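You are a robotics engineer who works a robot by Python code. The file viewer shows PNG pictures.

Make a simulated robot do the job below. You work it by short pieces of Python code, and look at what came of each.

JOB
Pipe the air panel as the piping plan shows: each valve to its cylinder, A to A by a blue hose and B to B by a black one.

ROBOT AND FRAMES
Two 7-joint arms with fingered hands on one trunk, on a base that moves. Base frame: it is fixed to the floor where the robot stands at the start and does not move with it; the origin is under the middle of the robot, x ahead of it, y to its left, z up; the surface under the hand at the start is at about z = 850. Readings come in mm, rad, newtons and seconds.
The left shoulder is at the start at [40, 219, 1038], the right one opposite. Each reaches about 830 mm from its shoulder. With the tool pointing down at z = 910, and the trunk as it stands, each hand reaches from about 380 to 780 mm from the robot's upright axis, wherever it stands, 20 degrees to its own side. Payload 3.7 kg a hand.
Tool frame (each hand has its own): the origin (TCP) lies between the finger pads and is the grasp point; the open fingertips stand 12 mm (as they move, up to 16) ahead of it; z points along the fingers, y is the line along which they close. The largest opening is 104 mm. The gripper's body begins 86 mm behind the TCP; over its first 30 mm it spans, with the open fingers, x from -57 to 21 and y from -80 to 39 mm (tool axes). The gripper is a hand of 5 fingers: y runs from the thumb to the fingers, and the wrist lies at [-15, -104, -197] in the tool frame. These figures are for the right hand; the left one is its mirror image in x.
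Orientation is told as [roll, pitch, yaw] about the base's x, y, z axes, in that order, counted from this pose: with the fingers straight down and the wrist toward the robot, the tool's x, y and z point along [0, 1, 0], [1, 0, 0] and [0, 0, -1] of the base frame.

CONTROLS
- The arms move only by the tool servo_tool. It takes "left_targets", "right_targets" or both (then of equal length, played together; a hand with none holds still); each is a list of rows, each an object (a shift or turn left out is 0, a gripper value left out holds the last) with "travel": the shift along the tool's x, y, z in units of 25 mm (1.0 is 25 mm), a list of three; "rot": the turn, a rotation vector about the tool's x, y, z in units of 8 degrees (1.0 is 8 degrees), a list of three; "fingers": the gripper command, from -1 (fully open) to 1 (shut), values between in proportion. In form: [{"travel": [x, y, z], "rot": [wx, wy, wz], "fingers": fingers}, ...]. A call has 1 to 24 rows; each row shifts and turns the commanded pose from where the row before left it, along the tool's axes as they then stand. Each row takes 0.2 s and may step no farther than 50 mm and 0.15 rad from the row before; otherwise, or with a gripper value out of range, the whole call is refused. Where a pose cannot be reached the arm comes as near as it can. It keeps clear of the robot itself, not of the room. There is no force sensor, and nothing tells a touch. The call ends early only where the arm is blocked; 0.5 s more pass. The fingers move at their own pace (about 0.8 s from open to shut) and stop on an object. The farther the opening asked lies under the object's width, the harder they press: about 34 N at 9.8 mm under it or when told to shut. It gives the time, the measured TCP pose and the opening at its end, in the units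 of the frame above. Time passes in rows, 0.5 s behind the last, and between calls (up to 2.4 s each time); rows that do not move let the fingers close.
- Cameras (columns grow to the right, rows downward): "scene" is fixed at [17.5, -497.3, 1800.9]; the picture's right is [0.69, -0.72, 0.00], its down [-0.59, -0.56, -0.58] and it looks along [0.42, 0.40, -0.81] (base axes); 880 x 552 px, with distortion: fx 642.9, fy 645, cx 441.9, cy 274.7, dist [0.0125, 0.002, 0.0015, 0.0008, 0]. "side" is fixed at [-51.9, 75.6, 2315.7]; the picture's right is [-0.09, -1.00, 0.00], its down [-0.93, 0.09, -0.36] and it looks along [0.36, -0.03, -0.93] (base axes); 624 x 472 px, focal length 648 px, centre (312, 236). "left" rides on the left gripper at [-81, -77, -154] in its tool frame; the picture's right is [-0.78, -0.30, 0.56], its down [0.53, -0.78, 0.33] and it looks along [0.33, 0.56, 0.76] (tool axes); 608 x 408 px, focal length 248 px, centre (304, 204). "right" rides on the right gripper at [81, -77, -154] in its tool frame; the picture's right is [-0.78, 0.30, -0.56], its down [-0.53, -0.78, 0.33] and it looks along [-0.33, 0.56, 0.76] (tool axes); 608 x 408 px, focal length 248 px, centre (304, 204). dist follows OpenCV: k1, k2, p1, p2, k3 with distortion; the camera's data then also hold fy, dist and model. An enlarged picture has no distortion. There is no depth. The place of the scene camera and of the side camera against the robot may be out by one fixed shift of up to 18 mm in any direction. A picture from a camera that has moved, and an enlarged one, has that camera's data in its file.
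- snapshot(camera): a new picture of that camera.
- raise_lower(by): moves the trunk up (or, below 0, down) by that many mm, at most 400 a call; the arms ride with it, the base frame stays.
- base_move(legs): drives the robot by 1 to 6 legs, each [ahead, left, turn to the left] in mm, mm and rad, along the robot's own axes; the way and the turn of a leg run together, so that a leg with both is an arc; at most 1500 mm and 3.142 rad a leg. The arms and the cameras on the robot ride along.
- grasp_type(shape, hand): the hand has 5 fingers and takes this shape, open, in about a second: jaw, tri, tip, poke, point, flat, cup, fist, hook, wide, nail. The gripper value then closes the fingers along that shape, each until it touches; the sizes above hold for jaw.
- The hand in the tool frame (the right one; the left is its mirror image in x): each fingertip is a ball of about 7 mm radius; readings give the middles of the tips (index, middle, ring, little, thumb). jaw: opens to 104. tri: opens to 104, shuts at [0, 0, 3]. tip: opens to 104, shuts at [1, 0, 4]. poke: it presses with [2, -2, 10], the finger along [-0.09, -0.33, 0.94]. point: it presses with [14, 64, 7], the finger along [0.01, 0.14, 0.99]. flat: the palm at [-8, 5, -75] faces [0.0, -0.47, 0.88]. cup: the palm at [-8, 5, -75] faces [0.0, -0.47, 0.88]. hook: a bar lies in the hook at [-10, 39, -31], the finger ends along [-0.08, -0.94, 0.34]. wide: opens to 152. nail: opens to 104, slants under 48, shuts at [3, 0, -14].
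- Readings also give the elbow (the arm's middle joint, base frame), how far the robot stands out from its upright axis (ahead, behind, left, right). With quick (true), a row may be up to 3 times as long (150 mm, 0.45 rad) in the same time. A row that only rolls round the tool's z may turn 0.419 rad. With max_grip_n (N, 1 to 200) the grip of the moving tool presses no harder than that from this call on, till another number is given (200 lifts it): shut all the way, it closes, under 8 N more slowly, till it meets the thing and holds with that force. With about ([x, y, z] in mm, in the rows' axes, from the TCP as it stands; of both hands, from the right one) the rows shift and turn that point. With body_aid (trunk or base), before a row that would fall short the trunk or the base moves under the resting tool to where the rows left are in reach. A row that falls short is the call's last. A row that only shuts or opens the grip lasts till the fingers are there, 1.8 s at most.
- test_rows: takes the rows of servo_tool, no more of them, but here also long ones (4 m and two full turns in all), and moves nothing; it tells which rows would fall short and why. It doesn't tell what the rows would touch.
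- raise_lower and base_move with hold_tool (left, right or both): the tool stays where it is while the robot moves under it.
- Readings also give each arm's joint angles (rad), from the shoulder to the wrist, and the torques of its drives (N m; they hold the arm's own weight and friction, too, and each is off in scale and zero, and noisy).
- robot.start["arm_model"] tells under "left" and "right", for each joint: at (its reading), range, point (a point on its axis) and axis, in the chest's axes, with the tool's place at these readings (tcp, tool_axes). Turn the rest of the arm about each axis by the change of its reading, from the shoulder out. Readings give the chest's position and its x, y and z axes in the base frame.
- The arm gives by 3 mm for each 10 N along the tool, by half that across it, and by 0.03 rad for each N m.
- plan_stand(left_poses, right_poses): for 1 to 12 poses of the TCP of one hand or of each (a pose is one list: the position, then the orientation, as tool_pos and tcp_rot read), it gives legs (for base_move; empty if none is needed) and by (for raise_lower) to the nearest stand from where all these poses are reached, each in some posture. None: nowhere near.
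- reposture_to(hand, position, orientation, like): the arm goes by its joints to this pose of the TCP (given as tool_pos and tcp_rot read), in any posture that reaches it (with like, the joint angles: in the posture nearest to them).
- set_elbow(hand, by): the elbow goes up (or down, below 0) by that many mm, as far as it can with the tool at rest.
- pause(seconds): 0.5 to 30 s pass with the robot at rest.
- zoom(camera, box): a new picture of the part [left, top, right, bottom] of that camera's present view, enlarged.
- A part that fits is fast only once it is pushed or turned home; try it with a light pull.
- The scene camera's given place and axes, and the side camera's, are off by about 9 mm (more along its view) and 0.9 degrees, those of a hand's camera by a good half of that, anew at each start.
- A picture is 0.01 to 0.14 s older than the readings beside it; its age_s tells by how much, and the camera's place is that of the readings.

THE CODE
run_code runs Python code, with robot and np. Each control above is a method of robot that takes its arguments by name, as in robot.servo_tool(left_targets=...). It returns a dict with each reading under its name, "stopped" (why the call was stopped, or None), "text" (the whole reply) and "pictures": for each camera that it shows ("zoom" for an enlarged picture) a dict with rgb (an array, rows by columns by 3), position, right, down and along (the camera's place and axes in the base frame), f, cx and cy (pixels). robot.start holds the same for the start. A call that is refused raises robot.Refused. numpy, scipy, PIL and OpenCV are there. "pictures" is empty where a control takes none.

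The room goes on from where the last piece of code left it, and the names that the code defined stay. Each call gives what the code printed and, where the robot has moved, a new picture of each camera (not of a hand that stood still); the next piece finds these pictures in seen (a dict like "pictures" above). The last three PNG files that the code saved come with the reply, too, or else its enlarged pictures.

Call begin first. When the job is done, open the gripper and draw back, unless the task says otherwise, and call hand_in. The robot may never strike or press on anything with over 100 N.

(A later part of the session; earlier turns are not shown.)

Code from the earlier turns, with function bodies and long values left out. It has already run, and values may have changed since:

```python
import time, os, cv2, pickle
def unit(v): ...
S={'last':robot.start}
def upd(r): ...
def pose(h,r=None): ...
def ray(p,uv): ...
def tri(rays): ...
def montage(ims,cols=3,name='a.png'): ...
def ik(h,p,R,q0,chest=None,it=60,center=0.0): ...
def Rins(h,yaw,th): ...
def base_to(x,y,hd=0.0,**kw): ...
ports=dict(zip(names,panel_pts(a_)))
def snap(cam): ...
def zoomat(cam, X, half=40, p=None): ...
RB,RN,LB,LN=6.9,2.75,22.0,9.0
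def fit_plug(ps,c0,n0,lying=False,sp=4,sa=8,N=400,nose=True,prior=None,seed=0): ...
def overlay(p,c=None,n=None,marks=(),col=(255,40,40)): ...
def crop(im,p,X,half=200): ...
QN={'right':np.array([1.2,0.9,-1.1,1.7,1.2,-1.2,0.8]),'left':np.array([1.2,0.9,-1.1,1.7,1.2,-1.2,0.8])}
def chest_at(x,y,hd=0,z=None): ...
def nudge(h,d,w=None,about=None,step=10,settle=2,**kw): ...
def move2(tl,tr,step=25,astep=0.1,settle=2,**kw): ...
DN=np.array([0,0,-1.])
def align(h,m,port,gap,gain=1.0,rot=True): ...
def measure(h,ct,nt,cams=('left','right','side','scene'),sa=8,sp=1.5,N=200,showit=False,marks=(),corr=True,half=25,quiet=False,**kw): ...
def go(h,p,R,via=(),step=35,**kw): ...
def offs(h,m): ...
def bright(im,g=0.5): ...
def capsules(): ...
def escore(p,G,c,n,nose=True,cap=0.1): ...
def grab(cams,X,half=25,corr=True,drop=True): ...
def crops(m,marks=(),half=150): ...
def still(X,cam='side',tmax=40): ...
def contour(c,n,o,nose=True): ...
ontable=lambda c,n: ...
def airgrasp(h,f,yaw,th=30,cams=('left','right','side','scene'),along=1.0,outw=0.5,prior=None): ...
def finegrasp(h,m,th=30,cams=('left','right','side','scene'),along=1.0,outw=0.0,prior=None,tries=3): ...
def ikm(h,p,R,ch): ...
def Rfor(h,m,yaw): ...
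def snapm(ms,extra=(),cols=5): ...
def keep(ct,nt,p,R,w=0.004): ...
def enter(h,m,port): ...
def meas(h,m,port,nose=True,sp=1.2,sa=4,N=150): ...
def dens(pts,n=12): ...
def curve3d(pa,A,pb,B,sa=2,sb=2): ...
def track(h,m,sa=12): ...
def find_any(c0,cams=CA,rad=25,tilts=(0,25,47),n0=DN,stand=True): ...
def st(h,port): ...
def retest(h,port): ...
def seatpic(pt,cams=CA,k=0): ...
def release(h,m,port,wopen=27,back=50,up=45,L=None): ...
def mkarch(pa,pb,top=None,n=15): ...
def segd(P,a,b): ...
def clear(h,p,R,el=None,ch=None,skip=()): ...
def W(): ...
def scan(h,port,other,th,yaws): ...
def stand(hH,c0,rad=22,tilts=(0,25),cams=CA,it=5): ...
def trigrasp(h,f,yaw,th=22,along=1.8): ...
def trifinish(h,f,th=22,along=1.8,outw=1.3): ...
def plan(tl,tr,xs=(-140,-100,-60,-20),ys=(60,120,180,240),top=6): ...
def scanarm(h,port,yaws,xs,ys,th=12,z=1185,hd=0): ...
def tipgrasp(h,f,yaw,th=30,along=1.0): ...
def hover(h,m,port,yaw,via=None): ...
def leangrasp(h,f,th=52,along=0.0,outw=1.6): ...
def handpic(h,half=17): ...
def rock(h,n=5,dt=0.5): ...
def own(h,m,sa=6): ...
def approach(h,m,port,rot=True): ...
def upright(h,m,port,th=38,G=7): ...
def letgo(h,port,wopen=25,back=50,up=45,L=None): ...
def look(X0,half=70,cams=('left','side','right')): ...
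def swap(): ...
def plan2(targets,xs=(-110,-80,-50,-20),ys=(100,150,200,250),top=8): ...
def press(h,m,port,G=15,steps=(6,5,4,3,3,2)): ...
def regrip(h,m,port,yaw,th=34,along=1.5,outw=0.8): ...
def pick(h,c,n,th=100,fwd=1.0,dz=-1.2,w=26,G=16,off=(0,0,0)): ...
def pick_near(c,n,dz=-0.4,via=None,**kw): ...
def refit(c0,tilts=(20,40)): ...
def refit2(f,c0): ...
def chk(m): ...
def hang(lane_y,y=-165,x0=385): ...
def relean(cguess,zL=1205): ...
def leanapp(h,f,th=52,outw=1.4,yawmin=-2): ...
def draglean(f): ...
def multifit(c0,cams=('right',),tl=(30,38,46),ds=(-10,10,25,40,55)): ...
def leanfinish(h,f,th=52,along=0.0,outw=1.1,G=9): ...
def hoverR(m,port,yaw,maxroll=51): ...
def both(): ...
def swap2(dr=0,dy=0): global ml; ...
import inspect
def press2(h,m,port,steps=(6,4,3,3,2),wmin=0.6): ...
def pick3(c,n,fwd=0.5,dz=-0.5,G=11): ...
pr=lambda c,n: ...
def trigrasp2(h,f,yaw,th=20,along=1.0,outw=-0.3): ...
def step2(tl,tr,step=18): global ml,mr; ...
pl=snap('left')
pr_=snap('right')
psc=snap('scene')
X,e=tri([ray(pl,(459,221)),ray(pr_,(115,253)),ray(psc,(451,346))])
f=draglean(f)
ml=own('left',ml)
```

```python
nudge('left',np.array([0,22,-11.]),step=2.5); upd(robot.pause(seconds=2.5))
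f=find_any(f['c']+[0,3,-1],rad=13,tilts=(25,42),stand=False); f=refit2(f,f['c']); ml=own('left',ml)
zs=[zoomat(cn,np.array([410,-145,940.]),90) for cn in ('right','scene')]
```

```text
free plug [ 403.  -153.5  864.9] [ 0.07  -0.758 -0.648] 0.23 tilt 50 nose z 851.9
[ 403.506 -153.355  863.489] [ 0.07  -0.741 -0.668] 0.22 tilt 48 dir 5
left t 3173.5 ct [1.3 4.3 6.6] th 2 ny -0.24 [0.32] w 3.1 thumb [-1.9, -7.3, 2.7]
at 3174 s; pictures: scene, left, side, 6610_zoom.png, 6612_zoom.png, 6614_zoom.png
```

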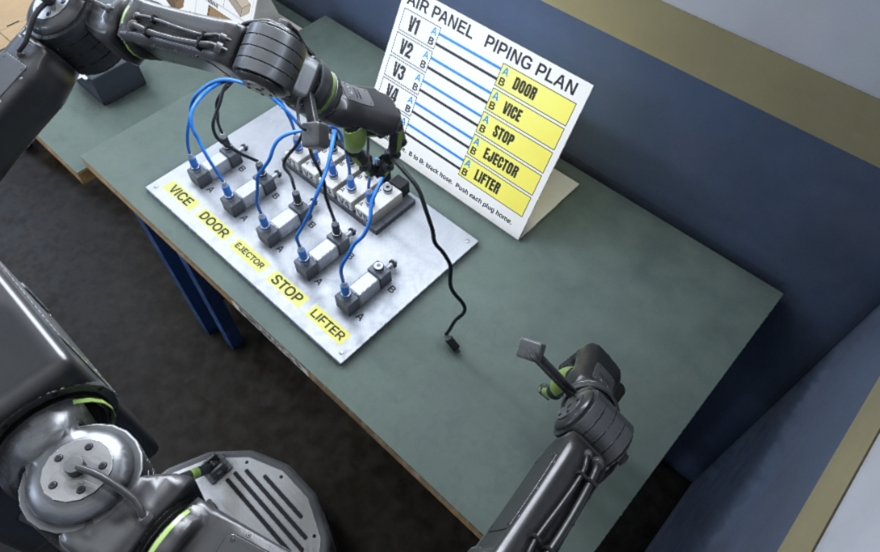

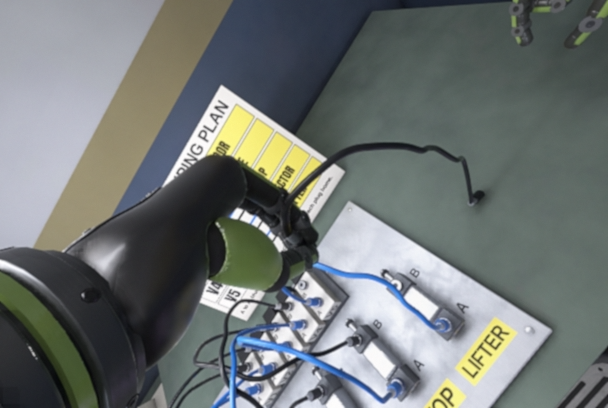

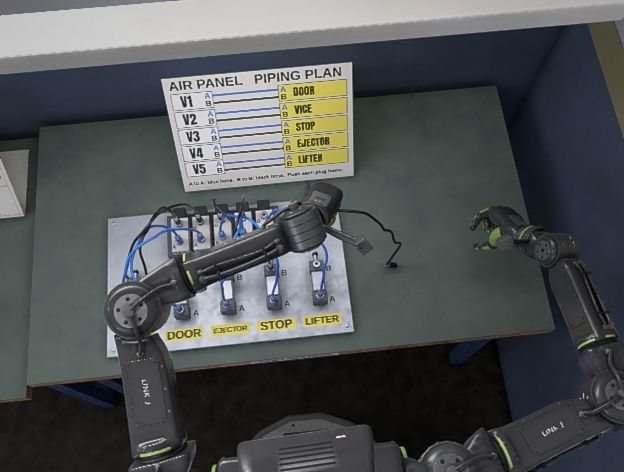

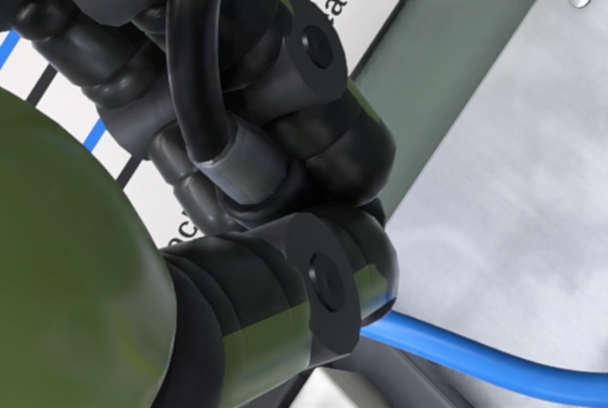

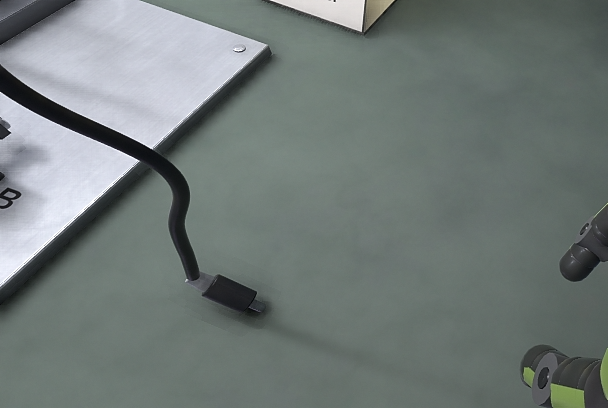

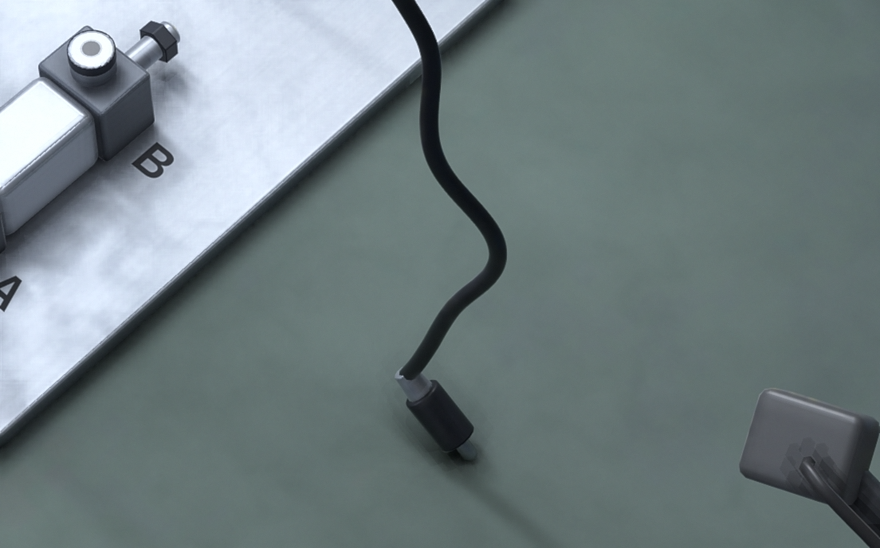

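```python
nudge('left',np.array([0,0,6.]),step=2.5); upd(robot.pause(seconds=1.5))
f=find_any(f['c']+[0,-2,2],rad=13,tilts=(25,42),stand=False); f=refit2(f,f['c'])
tl=np.degrees(np.arccos(-f['n'][2]))
if 30<tl<44:
    leanapp('right',f,th=54,outw=1.4)
    p,R=pose('right'); m=measure('right',R.T@(f['c']-p),R.T@f['n'],cams=('right',),corr=False,sp=2,sa=6,N=450,prior=lambda c,n:3*ontable(c,n)); snapm([m])
```

```text
free plug [ 402.  -157.3  869.4] [ 0.041 -0.618 -0.785] 0.26 tilt 38 nose z 853.7
[ 402.821 -156.391  867.353] [ 0.093 -0.534 -0.84 ] 0.23 tilt 33 dir 10
rpy [21.  0. 10.]
t 3181.2 c [ 404.3 -154.8  866.5] n [ 0.08  -0.567 -0.82 ] s [0.28] np [0] ct [2.7 0.4 7.2] th 55.9 ny -0.01
at 3181 s; pictures: scene, right, left, side, a.png
```

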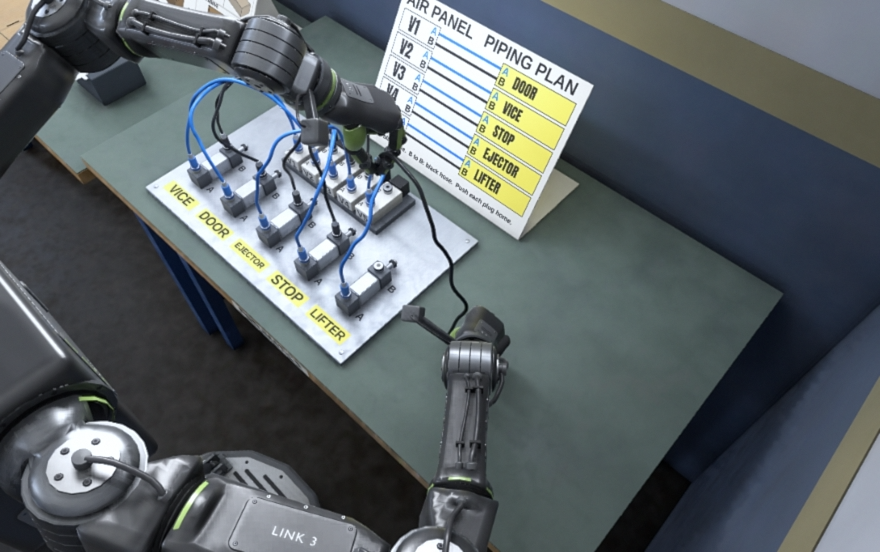

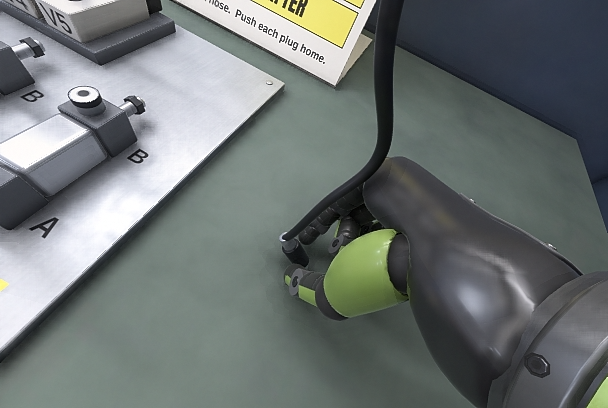

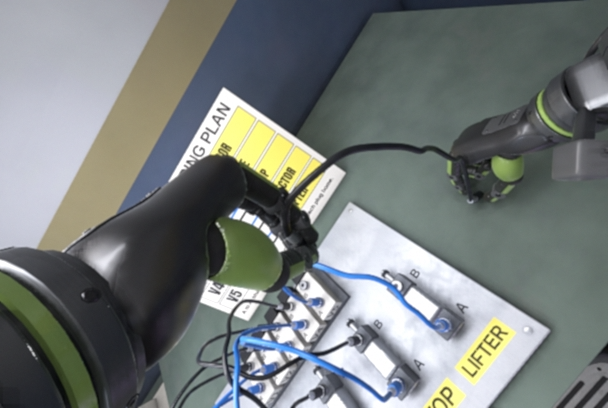

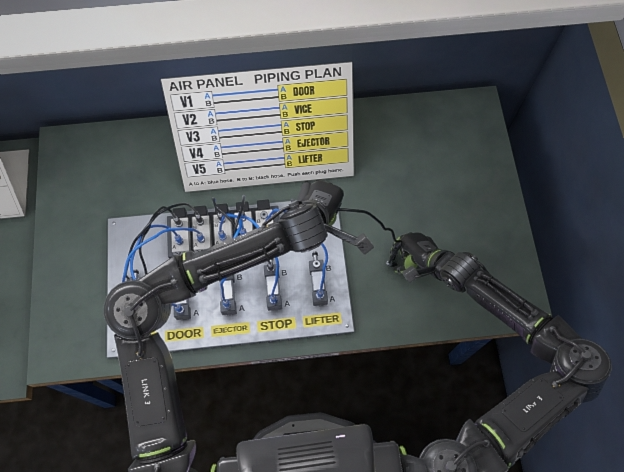

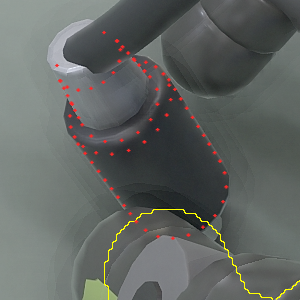

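```python
p,R=pose('right'); res=[]
for d in (0,-2,-4):
    c0=m['c']+d*m['n']
    res.append(measure('right',R.T@(c0-p),R.T@m['n'],cams=('right',),corr=False,sp=1.2,sa=5,N=400))
m2=max(res,key=lambda r:r['s'])
m3=measure('right',m2['ct'],m2['nt'],cams=('right','left','side'),corr=False,sp=1.2,sa=5,N=400)
snapm([m2,m3]); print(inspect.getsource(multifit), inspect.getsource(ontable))
```

```text
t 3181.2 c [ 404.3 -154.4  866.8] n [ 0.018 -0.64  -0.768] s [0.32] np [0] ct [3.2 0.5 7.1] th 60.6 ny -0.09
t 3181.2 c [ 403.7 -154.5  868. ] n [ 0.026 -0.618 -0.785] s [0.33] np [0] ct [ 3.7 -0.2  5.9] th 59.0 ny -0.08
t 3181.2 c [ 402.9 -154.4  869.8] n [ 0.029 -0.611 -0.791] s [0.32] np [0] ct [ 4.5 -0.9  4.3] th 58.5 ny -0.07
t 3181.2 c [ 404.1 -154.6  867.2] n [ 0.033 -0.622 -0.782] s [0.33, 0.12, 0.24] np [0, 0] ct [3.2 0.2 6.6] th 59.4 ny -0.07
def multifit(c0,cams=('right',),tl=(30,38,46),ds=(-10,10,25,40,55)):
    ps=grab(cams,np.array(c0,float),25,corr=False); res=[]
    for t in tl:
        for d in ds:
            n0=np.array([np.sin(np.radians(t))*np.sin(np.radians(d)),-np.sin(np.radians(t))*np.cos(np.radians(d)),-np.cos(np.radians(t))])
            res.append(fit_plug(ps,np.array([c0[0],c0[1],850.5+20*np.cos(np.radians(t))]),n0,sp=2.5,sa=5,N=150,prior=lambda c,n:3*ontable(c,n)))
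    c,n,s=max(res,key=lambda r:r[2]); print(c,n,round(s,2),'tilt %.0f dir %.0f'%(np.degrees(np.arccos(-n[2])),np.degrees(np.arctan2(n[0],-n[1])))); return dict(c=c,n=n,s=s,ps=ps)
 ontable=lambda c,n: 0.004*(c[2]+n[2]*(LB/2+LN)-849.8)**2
at 3181 s; pictures: a.png
```

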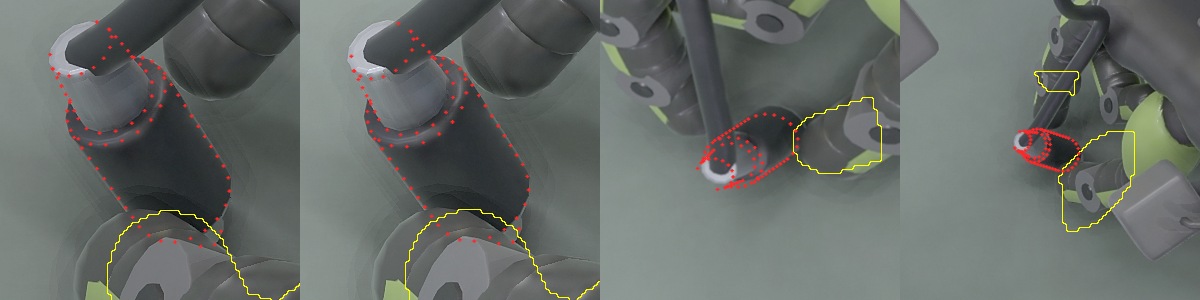

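```python
mr=leanfinish('right',m3,th=58,along=0.6,outw=1.0,G=9); ml=own('left',ml); snapm([mr,ml],S['pre'])
```

```text
t 3181.2 c [ 405.  -154.4  865.2] n [ 0.012 -0.65  -0.76 ] s [0.33] np [0] ct [2.6 1.1 8.4] th 61.2 ny -0.09
t 3182.3 c [ 403.9 -155.6  865.1] n [ 0.04  -0.636 -0.771] s [0.33] np [0] ct [-1.1 -1.6  4.1] th 60.5 ny -0.07
t 3183.2 c [ 404.  -155.5  865.1] n [ 0.034 -0.639 -0.769] s [0.32] np [0] ct [-1.  -1.7  4.2] th 60.6 ny -0.07
t 3184.1 c [ 404.2 -155.9  865.2] n [ 0.038 -0.646 -0.763] s [0.32] np [0] ct [-0.4 -0.6  3.6] th 61.1 ny -0.07
t 3185.0 c [ 405.2 -156.7  865.2] n [ 0.03  -0.645 -0.764] s [0.32] np [0] ct [-0.5 -0.3  6.1] th 61.0 ny -0.08
target [ 0.  -0.5  4.6]
w 8.5 tips [1.0, 11.6, 4.4] [0.5, -13.5, 3.3] pos [404.7, -157.7, 869.8]
w 7.1 tips [1.0, 10.1, 2.7] [0.5, -13.5, 3.3] pos [404.7, -157.8, 869.8]
t 3187.0 c [ 405.  -156.7  865.3] n [ 0.054 -0.646 -0.762] s [0.26] np [0] ct [-0.4 -0.5  5.8] th 61.3 ny -0.05
   plug vs pinch: along 2.3 outward 1.9 gap 23.6 w 7.1
left t 3187.0 ct [1.5 4.3 6.9] th 2 ny -0.24 [0.32] w 3.1 thumb [-1.9, -7.3, 2.7]
at 3187 s; pictures: scene, right, side, a.png
```

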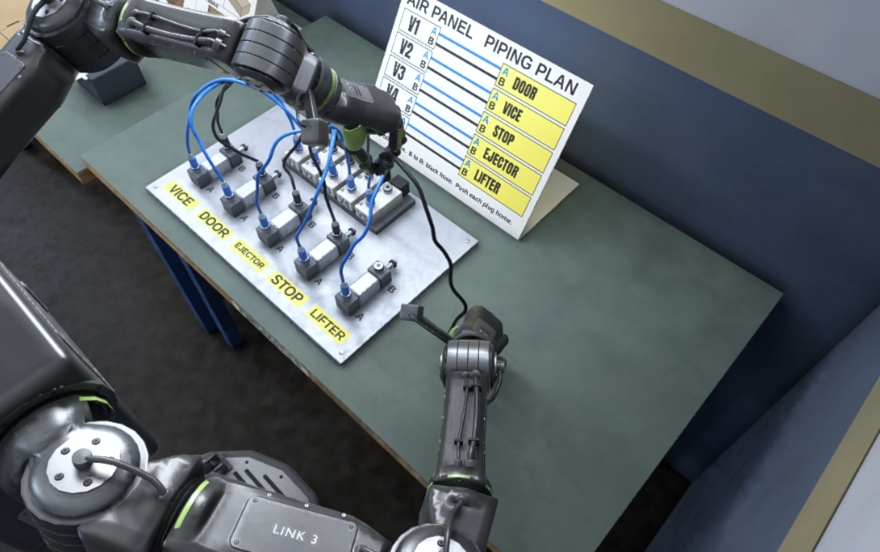

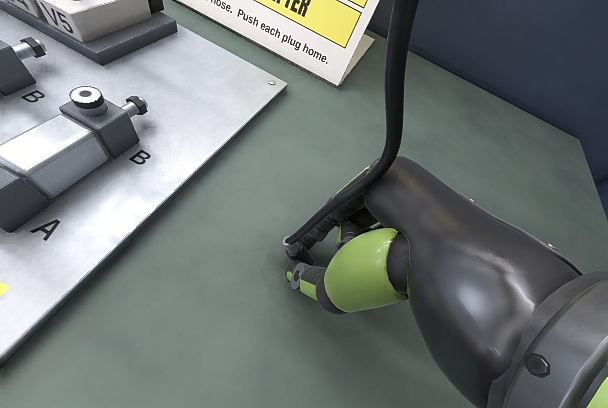

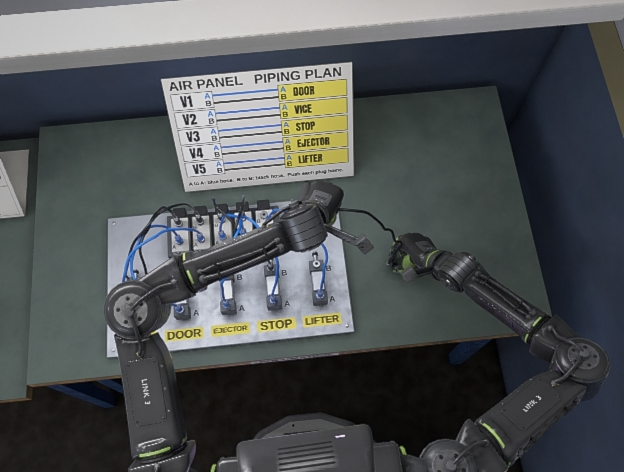

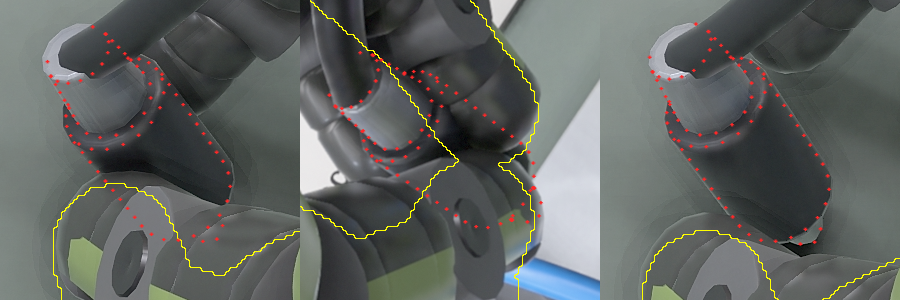

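```python
nudge('right',np.array([0,0,18.]),step=6); mr=chk(mr)
def step2(tl,tr,step=18,sa=9):
    global ml,mr
    move2((np.array(tl[0],float),Rins('left',*tl[1])),(np.array(tr[0],float),Rins('right',*tr[1])),step=step)
    ml=own('left',ml); mr=own('right',mr,sa=sa); offs('right',mr)
step2(((365,10,1180),(-15,4)),((430,-145,945),(12,36)))
step2(((310,25,1180),(-5,8)),((450,-125,1010),(22,48)))
snapm([mr,ml])
plan2([('right',ports['V5B']+[0,0,14],Rins('right',45,50)),('right',ports['V5B']+[0,0,14],Rins('right',45,36)),('left',np.array([340,150,1190.]),Rins('left',10,10))],xs=(-80,-60,-45,-25),ys=(140,160,180,200))
```

```text
right t 3188.2 ct [-0.2 -0.6  5. ] th 62 ny -0.04 [0.29] w 7.1 thumb [0.5, -13.5, 3.3]
   plug vs pinch: along 1.7 outward 1.4 gap 23.6 w 7.1
move2 err [ 0.2 -0.6  3.3] [ 0.5  2.2 -0.3]
left t 3190.2 ct [1.6 4.8 7.1] th 3 ny -0.20 [0.31] w 3.1 thumb [-1.9, -7.3, 2.7]
right t 3190.2 ct [ 0.5 -0.4  4.3] th 64 ny -0.09 [0.32] w 7.7 thumb [0.8, -12.3, 2.5]
   plug vs pinch: along 1.1 outward 1.4 gap 22.4 w 7.7
move2 err [-0.5 -0.4 -0.4] [ 1.8 -0.7  3.7]
left t 3191.7 ct [1.6 4.4 7.4] th 2 ny -0.26 [0.33] w 3.1 thumb [-1.9, -7.3, 2.7]
right t 3191.7 ct [ 0.6 -0.6  4.3] th 64 ny -0.11 [0.36] w 7.7 thumb [0.8, -12.3, 2.5]
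   plug vs pinch: along 1.0 outward 1.4 gap 22.4 w 7.7
(0.4, -45, 200, [(0.44, 0.47, 16), (0.67, 0.86, 12), (0.4, 1.89, 108)])
(0.39, -45, 160, [(0.45, 0.49, 27), (0.64, 0.85, 12), (0.39, 1.99, 108)])
(0.39, -45, 180, [(0.45, 0.49, 23), (0.67, 0.86, 12), (0.39, 1.95, 108)])
(0.39, -25, 160, [(0.61, 0.75, 27), (0.71, 1.02, 12), (0.39, 2.04, 108)])
(0.39, -25, 180, [(0.58, 0.75, 27), (0.72, 1.02, 12), (0.39, 2.0, 108)])
(0.39, -25, 200, [(0.55, 0.74, 27), (0.7, 1.02, 12), (0.39, 1.94, 108)])
(0.38, -45, 140, [(0.44, 0.48, 27), (0.6, 0.84, 12), (0.38, 2.04, 108)])
(0.38, -25, 140, [(0.58, 0.75, 27), (0.67, 1.01, 12), (0.38, 2.09, 108)])
at 3192 s; pictures: scene, right, left, side, a.png
```

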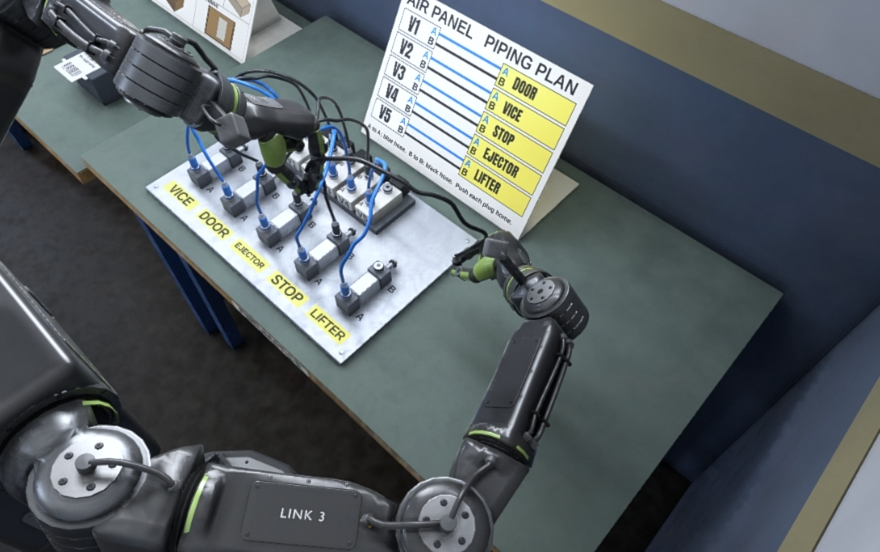

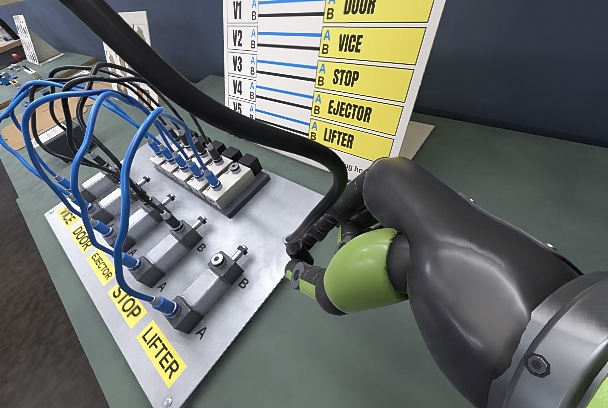

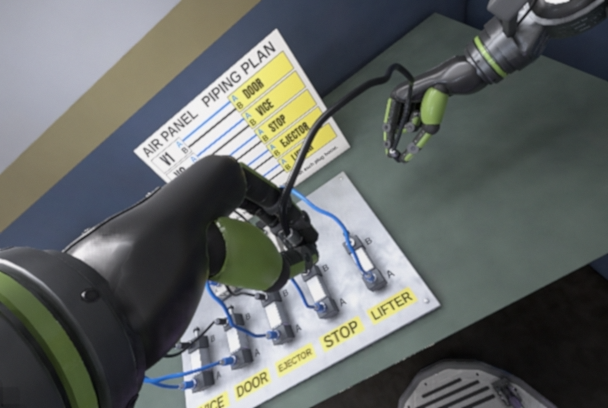

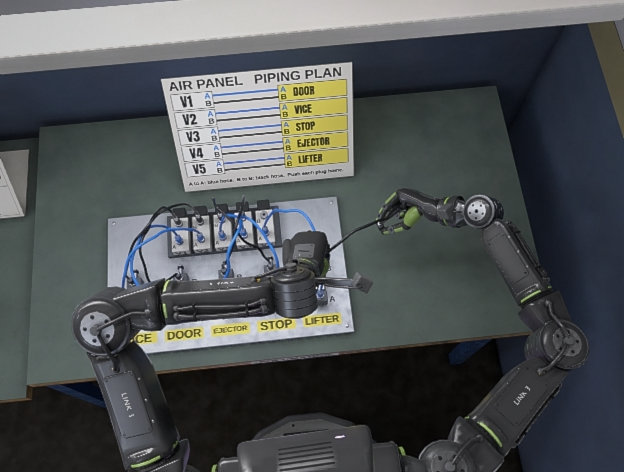

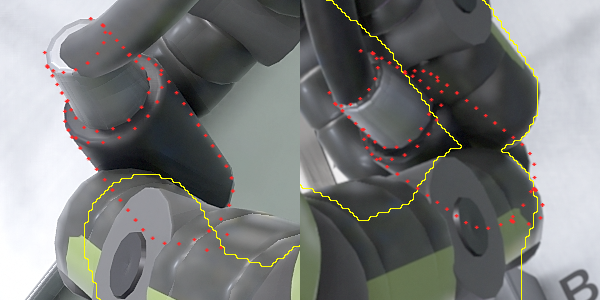

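```python
for yaw in (35,45,55):
  for roll in (52,58,62):
    R=Rins('right',yaw,roll); q,e,mm,el=ik('right',ports['V5B']+[0,0,14],R,QN['right'],chest_at(-42,170,0,1185),it=40,center=0.4); print(yaw,roll,round(e,1),round(mm,2),round(q[3],2),clear('right',ports['V5B']+[0,0,14],R,el=el)[0][:2])
base_to(-42,170); print(pose('left')[0],pose('right')[0]); ml=own('left',ml); mr=chk(mr)
```

```text
35 52 0.0 0.66 0.87 [(24, 'thumb', 'V5A'), (27, 'cam', 'V5A')]
35 58 0.0 0.62 0.76 [(24, 'thumb', 'V5A'), (42, 'cam', 'V5A')]
35 62 0.0 0.59 0.68 [(24, 'thumb', 'V5A'), (46, 'fore', 'V5A')]
45 52 0.0 0.43 0.47 [(26, 'fore', 'V5A'), (27, 'thumb', 'V5A')]
45 58 3.9 0.04 0.08 [(20, 'fore', 'V5A'), (26, 'thumb', 'V5A')]
45 62 18.2 0.38 0.41 [(23, 'fore', 'V5A'), (26, 'thumb', 'V5A')]
55 52 32.9 0.39 0.43 [(20, 'fore', 'V5A'), (29, 'thumb', 'V5A')]
55 58 46.1 0.37 0.43 [(25, 'fore', 'V5A'), (29, 'thumb', 'V5A')]
55 62 54.3 0.35 0.43 [(27, 'fore', 'V5A'), (29, 'thumb', 'V5A')]
base [-40.2, 175.0, -0.0]
[ 385.4  116.1 1180.3] [ 520.3  -32.6 1007.6]
left t 3193.8 ct [1.8 4.9 7.3] th 2 ny -0.24 [0.3] w 3.1 thumb [-1.9, -7.3, 2.7]
right t 3193.8 ct [ 0.5 -0.8  3.9] th 59 ny -0.01 [0.33] w 7.6 thumb [1.3, -13.2, 3.2]
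   plug vs pinch: along 1.1 outward 0.5 gap 23.3 w 7.6
at 3194 s; pictures: scene, right, left, side, 6659_zoom.png, 6660_zoom.png
```

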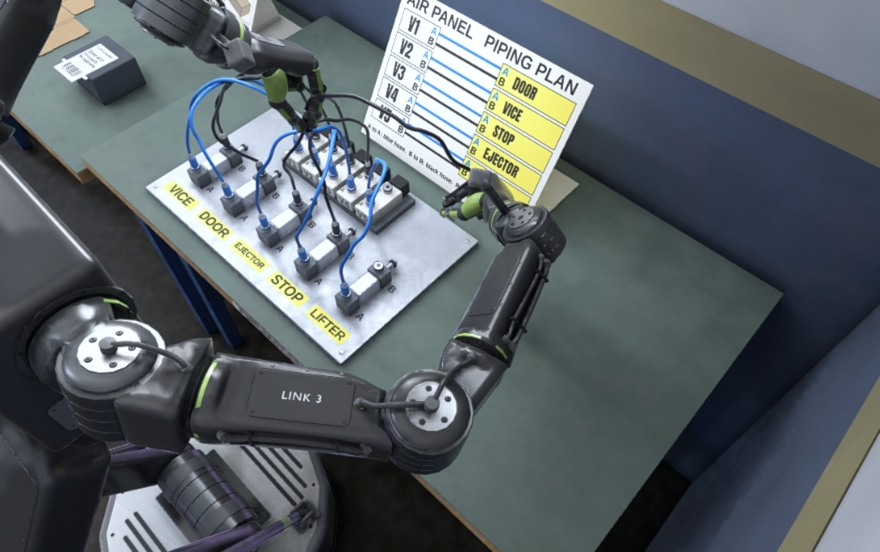

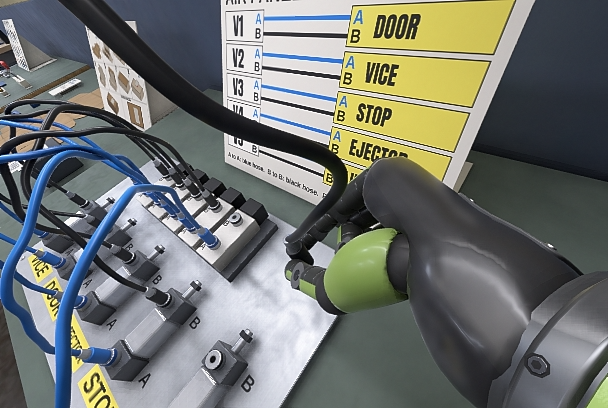

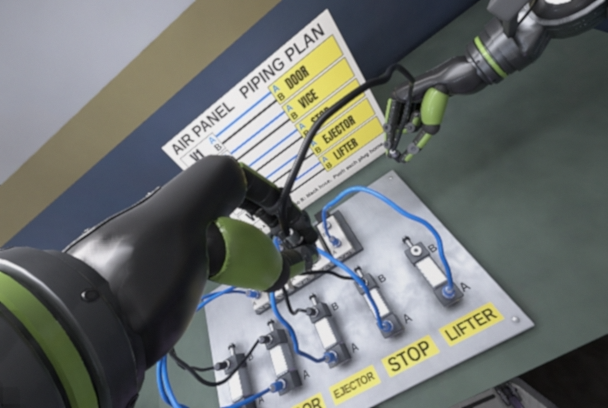

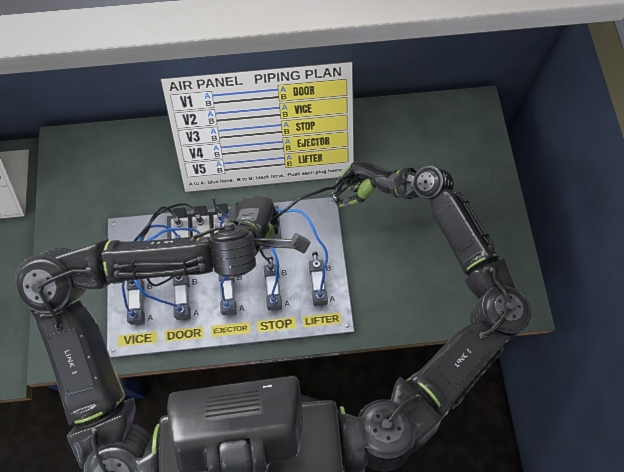

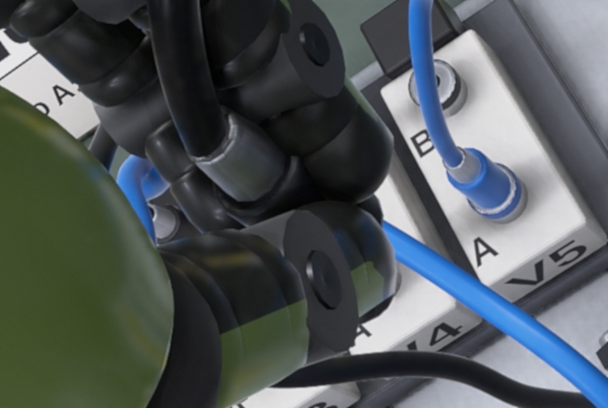

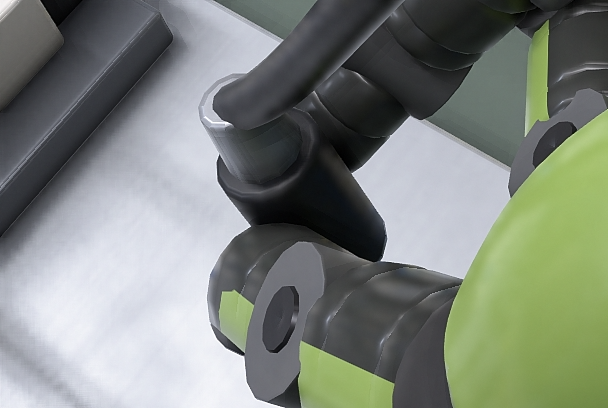

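```python
step2(((365,140,1180),(0,8)),((535,70,990),(35,55)),step=14)
mr=hoverR(mr,'V5B',35,maxroll=58); ml=own('left',ml); snapm([mr])
```

```text
move2 err [ 0.1  2.8 -1.5] [-0.7 -1.2 -1.8]
left t 3196.5 ct [2.  4.5 7. ] th 6 ny -0.17 [0.33] w 3.1 thumb [-1.9, -7.3, 2.7]
right t 3196.5 ct [ 0.8 -1.   3.5] th 59 ny -0.00 [0.32] w 7.6 thumb [1.3, -13.2, 3.2]
   plug vs pinch: along 0.5 outward 0.3 gap 23.3 w 7.6
[58.  -0.2 35. ] [(24, 'thumb', 'V5A'), (41, 'cam', 'V5A')]
t 3198.4 c [537.  135.9 953.3] n [ 0.009 -0.049 -0.999] s [0.28, 0.34, 0.31, 0.2] np [0, 1] ct [ 1.5 -0.   3.8] th 60.6 ny -0.02
   plug vs pinch: along -0.6 outward 1.1 gap 23.2 w 7.7
left t 3198.4 ct [1.8 4.3 6.8] th 5 ny -0.16 [0.33] w 3.1 thumb [-1.9, -7.3, 2.7]
at 3198 s; pictures: scene, right, left, side, a.png
```

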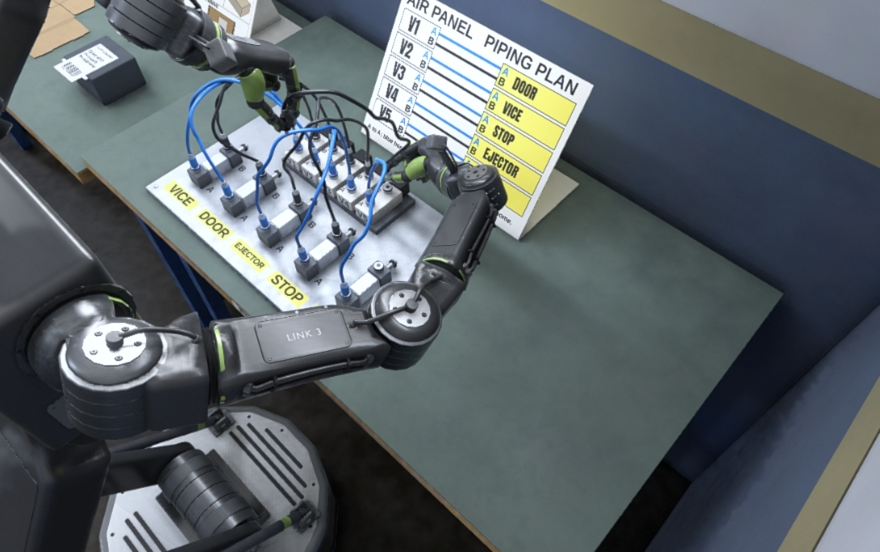

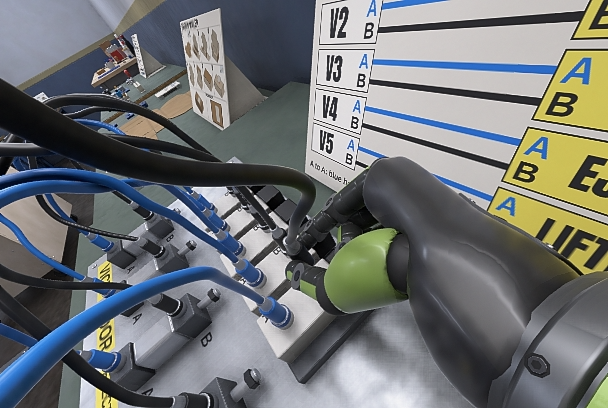

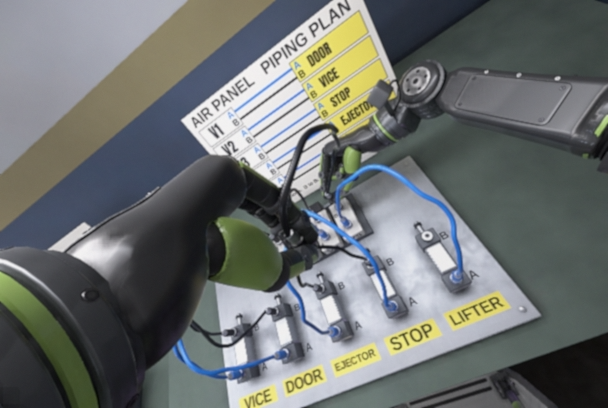

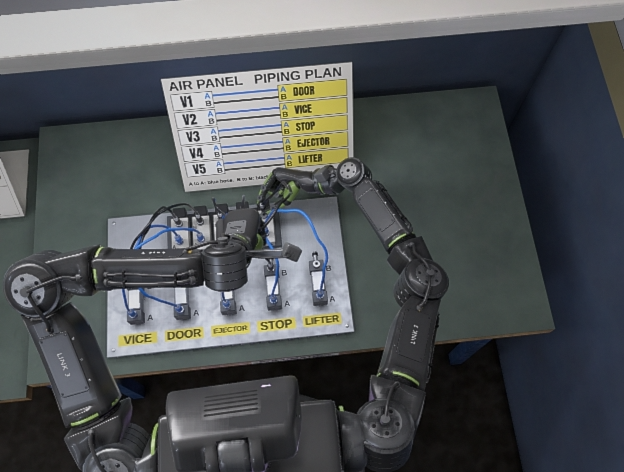

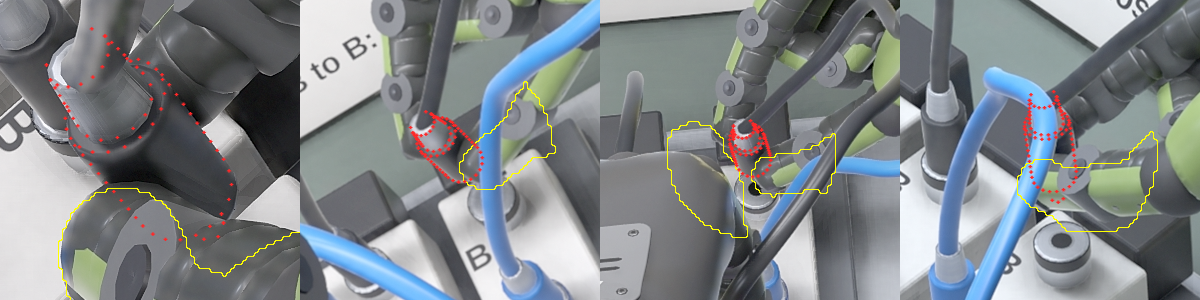

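```python
align('right',mr,'V5B',8,rot=False); mr=meas('right',mr,'V5B'); offs('right',mr); print([(q['cam'],q.get('np')) for q in mr['ps']]); snapm([mr])
```

```text
 nose [ 0.4 -0.2  9. ] tilt 3.1 th 61 ct [ 0.9 -1.1  3.6] s [0.33, 0.32, 0.31, 0.24] hz 30.1
   plug vs pinch: along -0.1 outward 0.6 gap 23.2 w 7.7
[('right', 0), ('left', 1), ('side', None), ('scene', None)]
at 3199 s; pictures: scene, right, side, a.png
```

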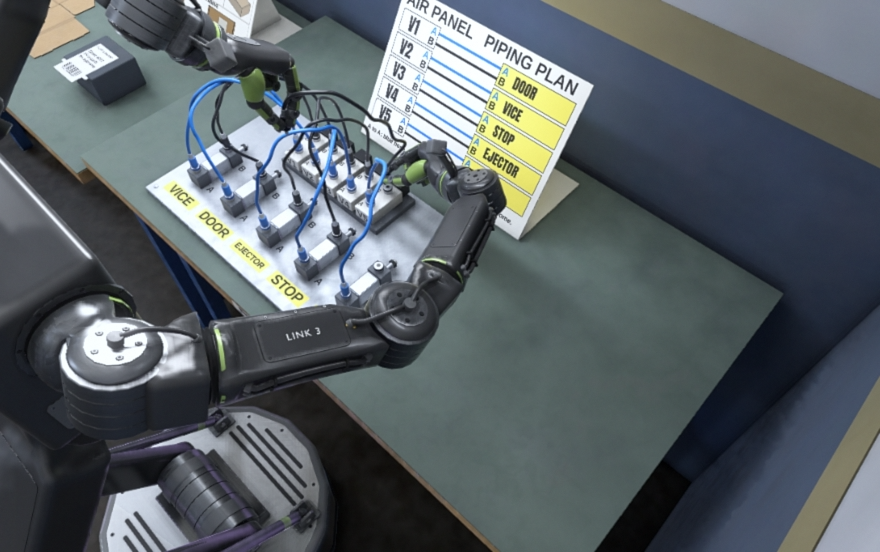

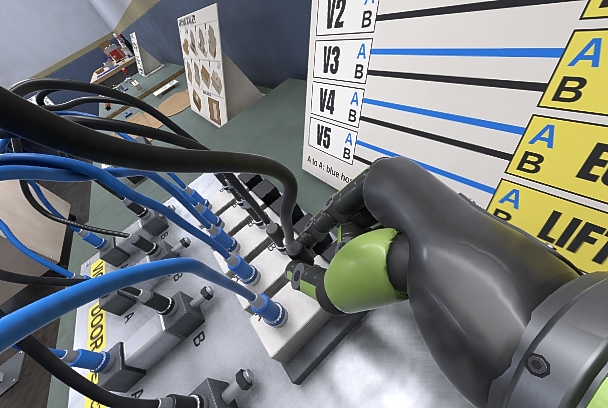

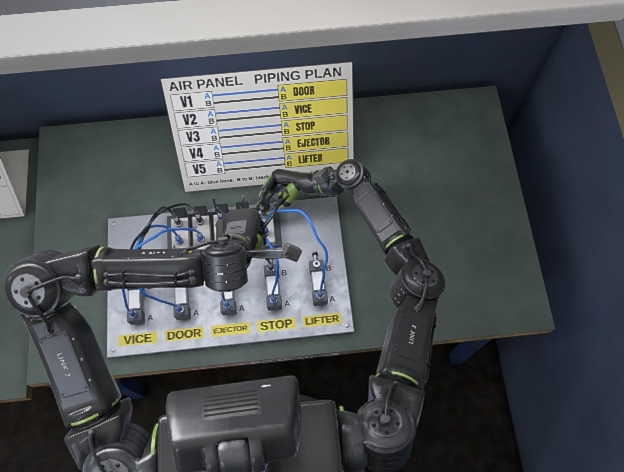

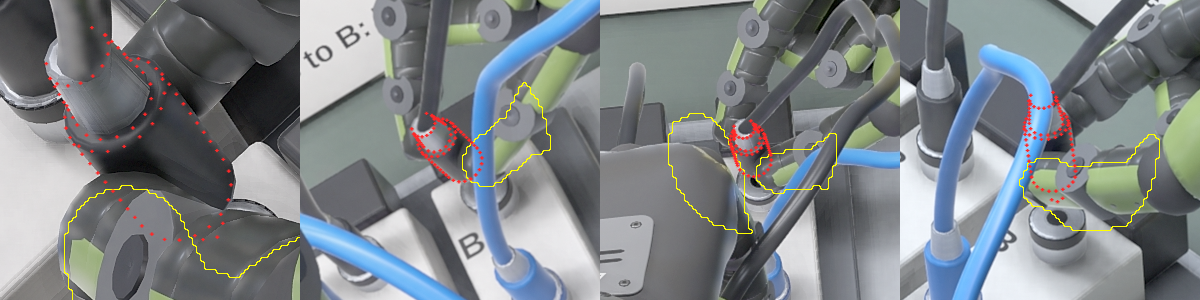

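```python
for k in range(4):
    align('right',mr,'V5B',2.5,gain=1.0 if k==0 else 0.8,rot=False); mr=meas('right',mr,'V5B')
    if np.hypot(*mr['e'][:2])<0.9: break
offs('right',mr)
g=ports['V5B']; ims=[]
for q in mr['ps']:
    q2=dict(q); q2['rgb']=bright(q['rgb'],0.65)
    ims.append(cv2.resize(crop(overlay(q2,mr['c'],mr['n'],[g]),q,g+[0,0,10],110),(460,460)))
montage(ims,4)
```

```text
nose [ 0.7 -0.   1.9] tilt 3.0 th 61 ct [1.  0.1 4.5] s [0.34, 0.29, 0.31, 0.18] hz 23.4
   plug vs pinch: along 0.2 outward 1.5 gap 23.2 w 7.7
at 3200 s; pictures: scene, right, side, a.png
```

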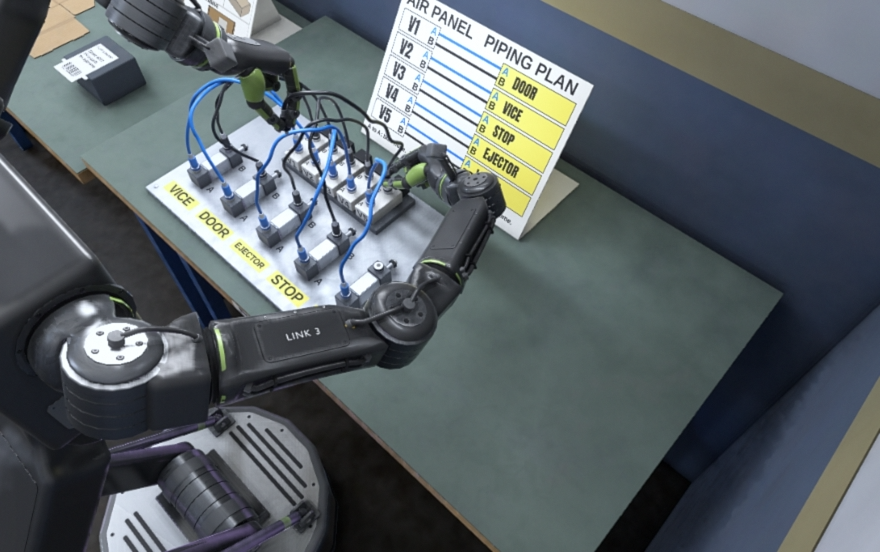

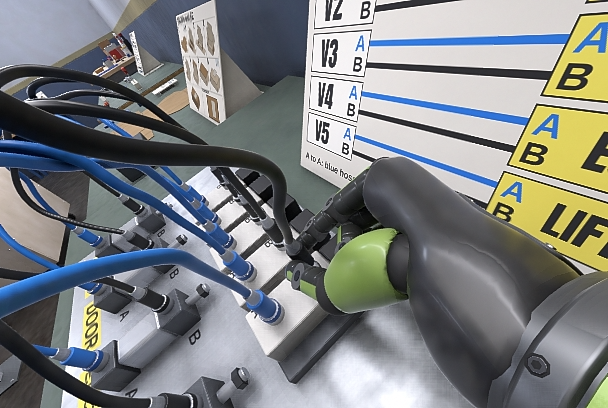

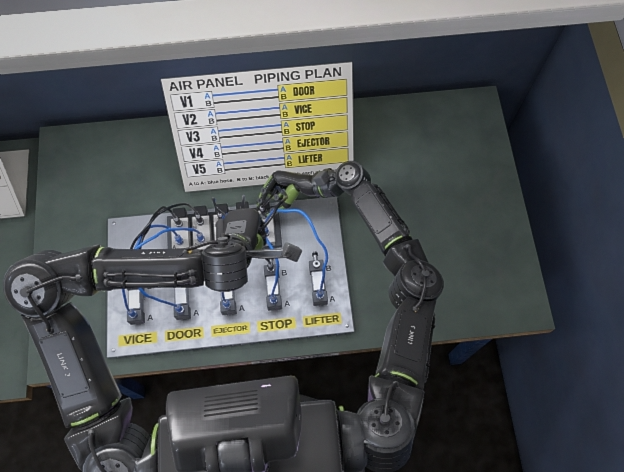

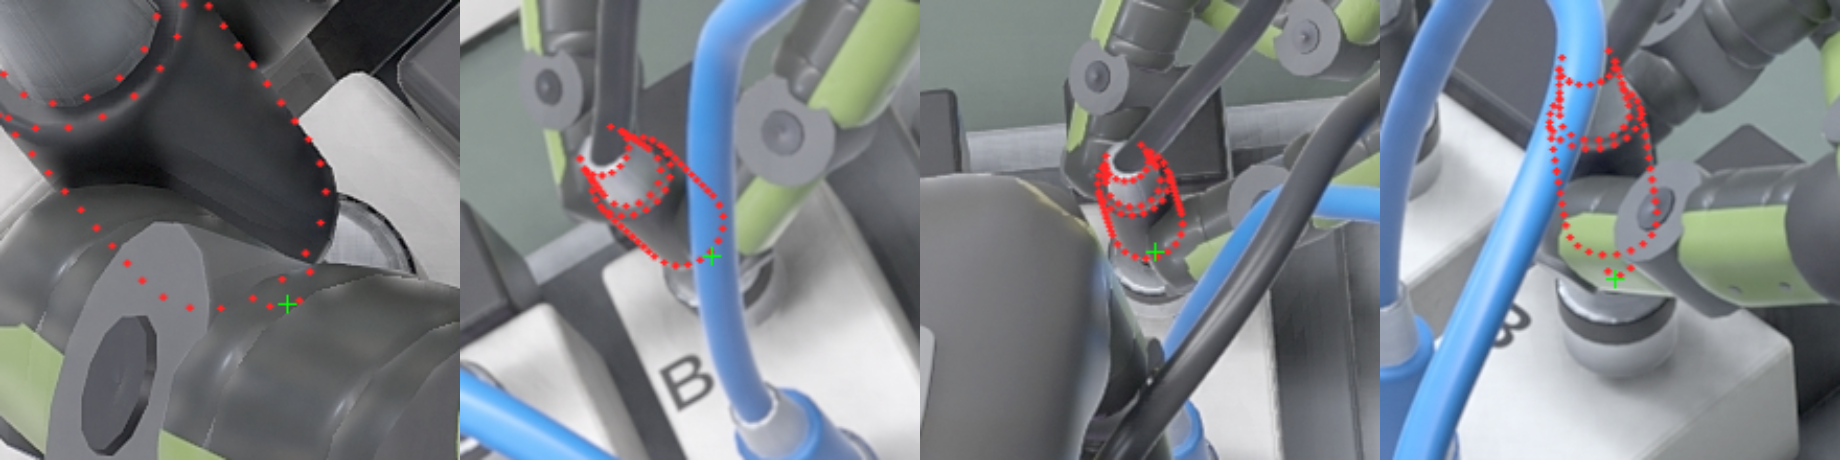

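```python
n0=mr['n']
c1,n1,s1=fit_plug(mr['ps'][1:],mr['c'],n0,sp=1.2,sa=1,N=300,prior=lambda c,n:20*np.sum((n-n0)**2)); print((c1+n1*(LB/2+LN)-g).round(2),n1,s1)
c1b,n1b,s1b=fit_plug(mr['ps'][1:3],mr['c'],n0,sp=1.2,sa=1,N=300,prior=lambda c,n:20*np.sum((n-n0)**2)); print((c1b+n1b*(LB/2+LN)-g).round(2),n1b,s1b)
ims=[]
for pt in ('V5A','V4A','V4B'):
    c0=ports[pt]+[0,0,LB/2]; q=grab(('right',),c0,18,corr=False)[0]
    al=unit(c0-q['position'])
    c,n,s=fit_plug([q],c0,DN,sp=2,sa=1,N=200,nose=False,prior=lambda c,n:20*np.sum((n-DN)**2)+0.1*((c-c0)@al)**2); print(pt,(c-c0).round(1),round(s,2))
    ims.append(cv2.resize(crop(bright(overlay(q,c,n,()),0.7),q,c0,130),(400,400)))
montage(ims,3)
```

```text
[ 0.28 -0.05  3.03] [ 0.023 -0.05  -0.998] 0.25940880583226833
[0.81 0.09 2.04] [ 0.022 -0.048 -0.999] 0.3039203901308537
V5A [-0.2 -0.4 -0.3] 0.43
V4A [-0.3 -0.3 -0.3] 0.42
V4B [-0.3 -0.1 -0.1] 0.44
at 3200 s; pictures: a.png
```

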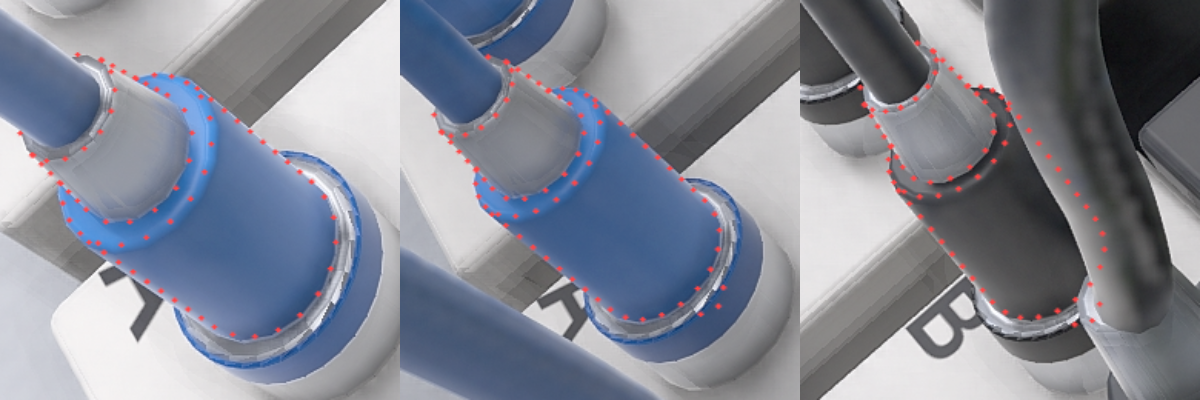

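```python
mr=enter('right',mr,'V5B'); offs('right',mr); snapm([mr])
```

```text
nose [-0.1  0.9 -1. ] tilt 3.0 th 60 ct [ 1.9 -0.3  4. ] s [0.37, 0.31, 0.3, 0.19] hz 19.5
  F [-0.6 -0.2 -3.2]
 nose [-0.1 -0.1 -2.8] tilt 5.9 th 61 ct [ 2.3 -0.   4. ] s [0.38, 0.3, 0.28, 0.18] hz 17.3
  F [-0.2  0.2 -6.3]
   plug vs pinch: along 0.0 outward 1.5 gap 23.4 w 8.3
at 3203 s; pictures: scene, right, side, a.png
```

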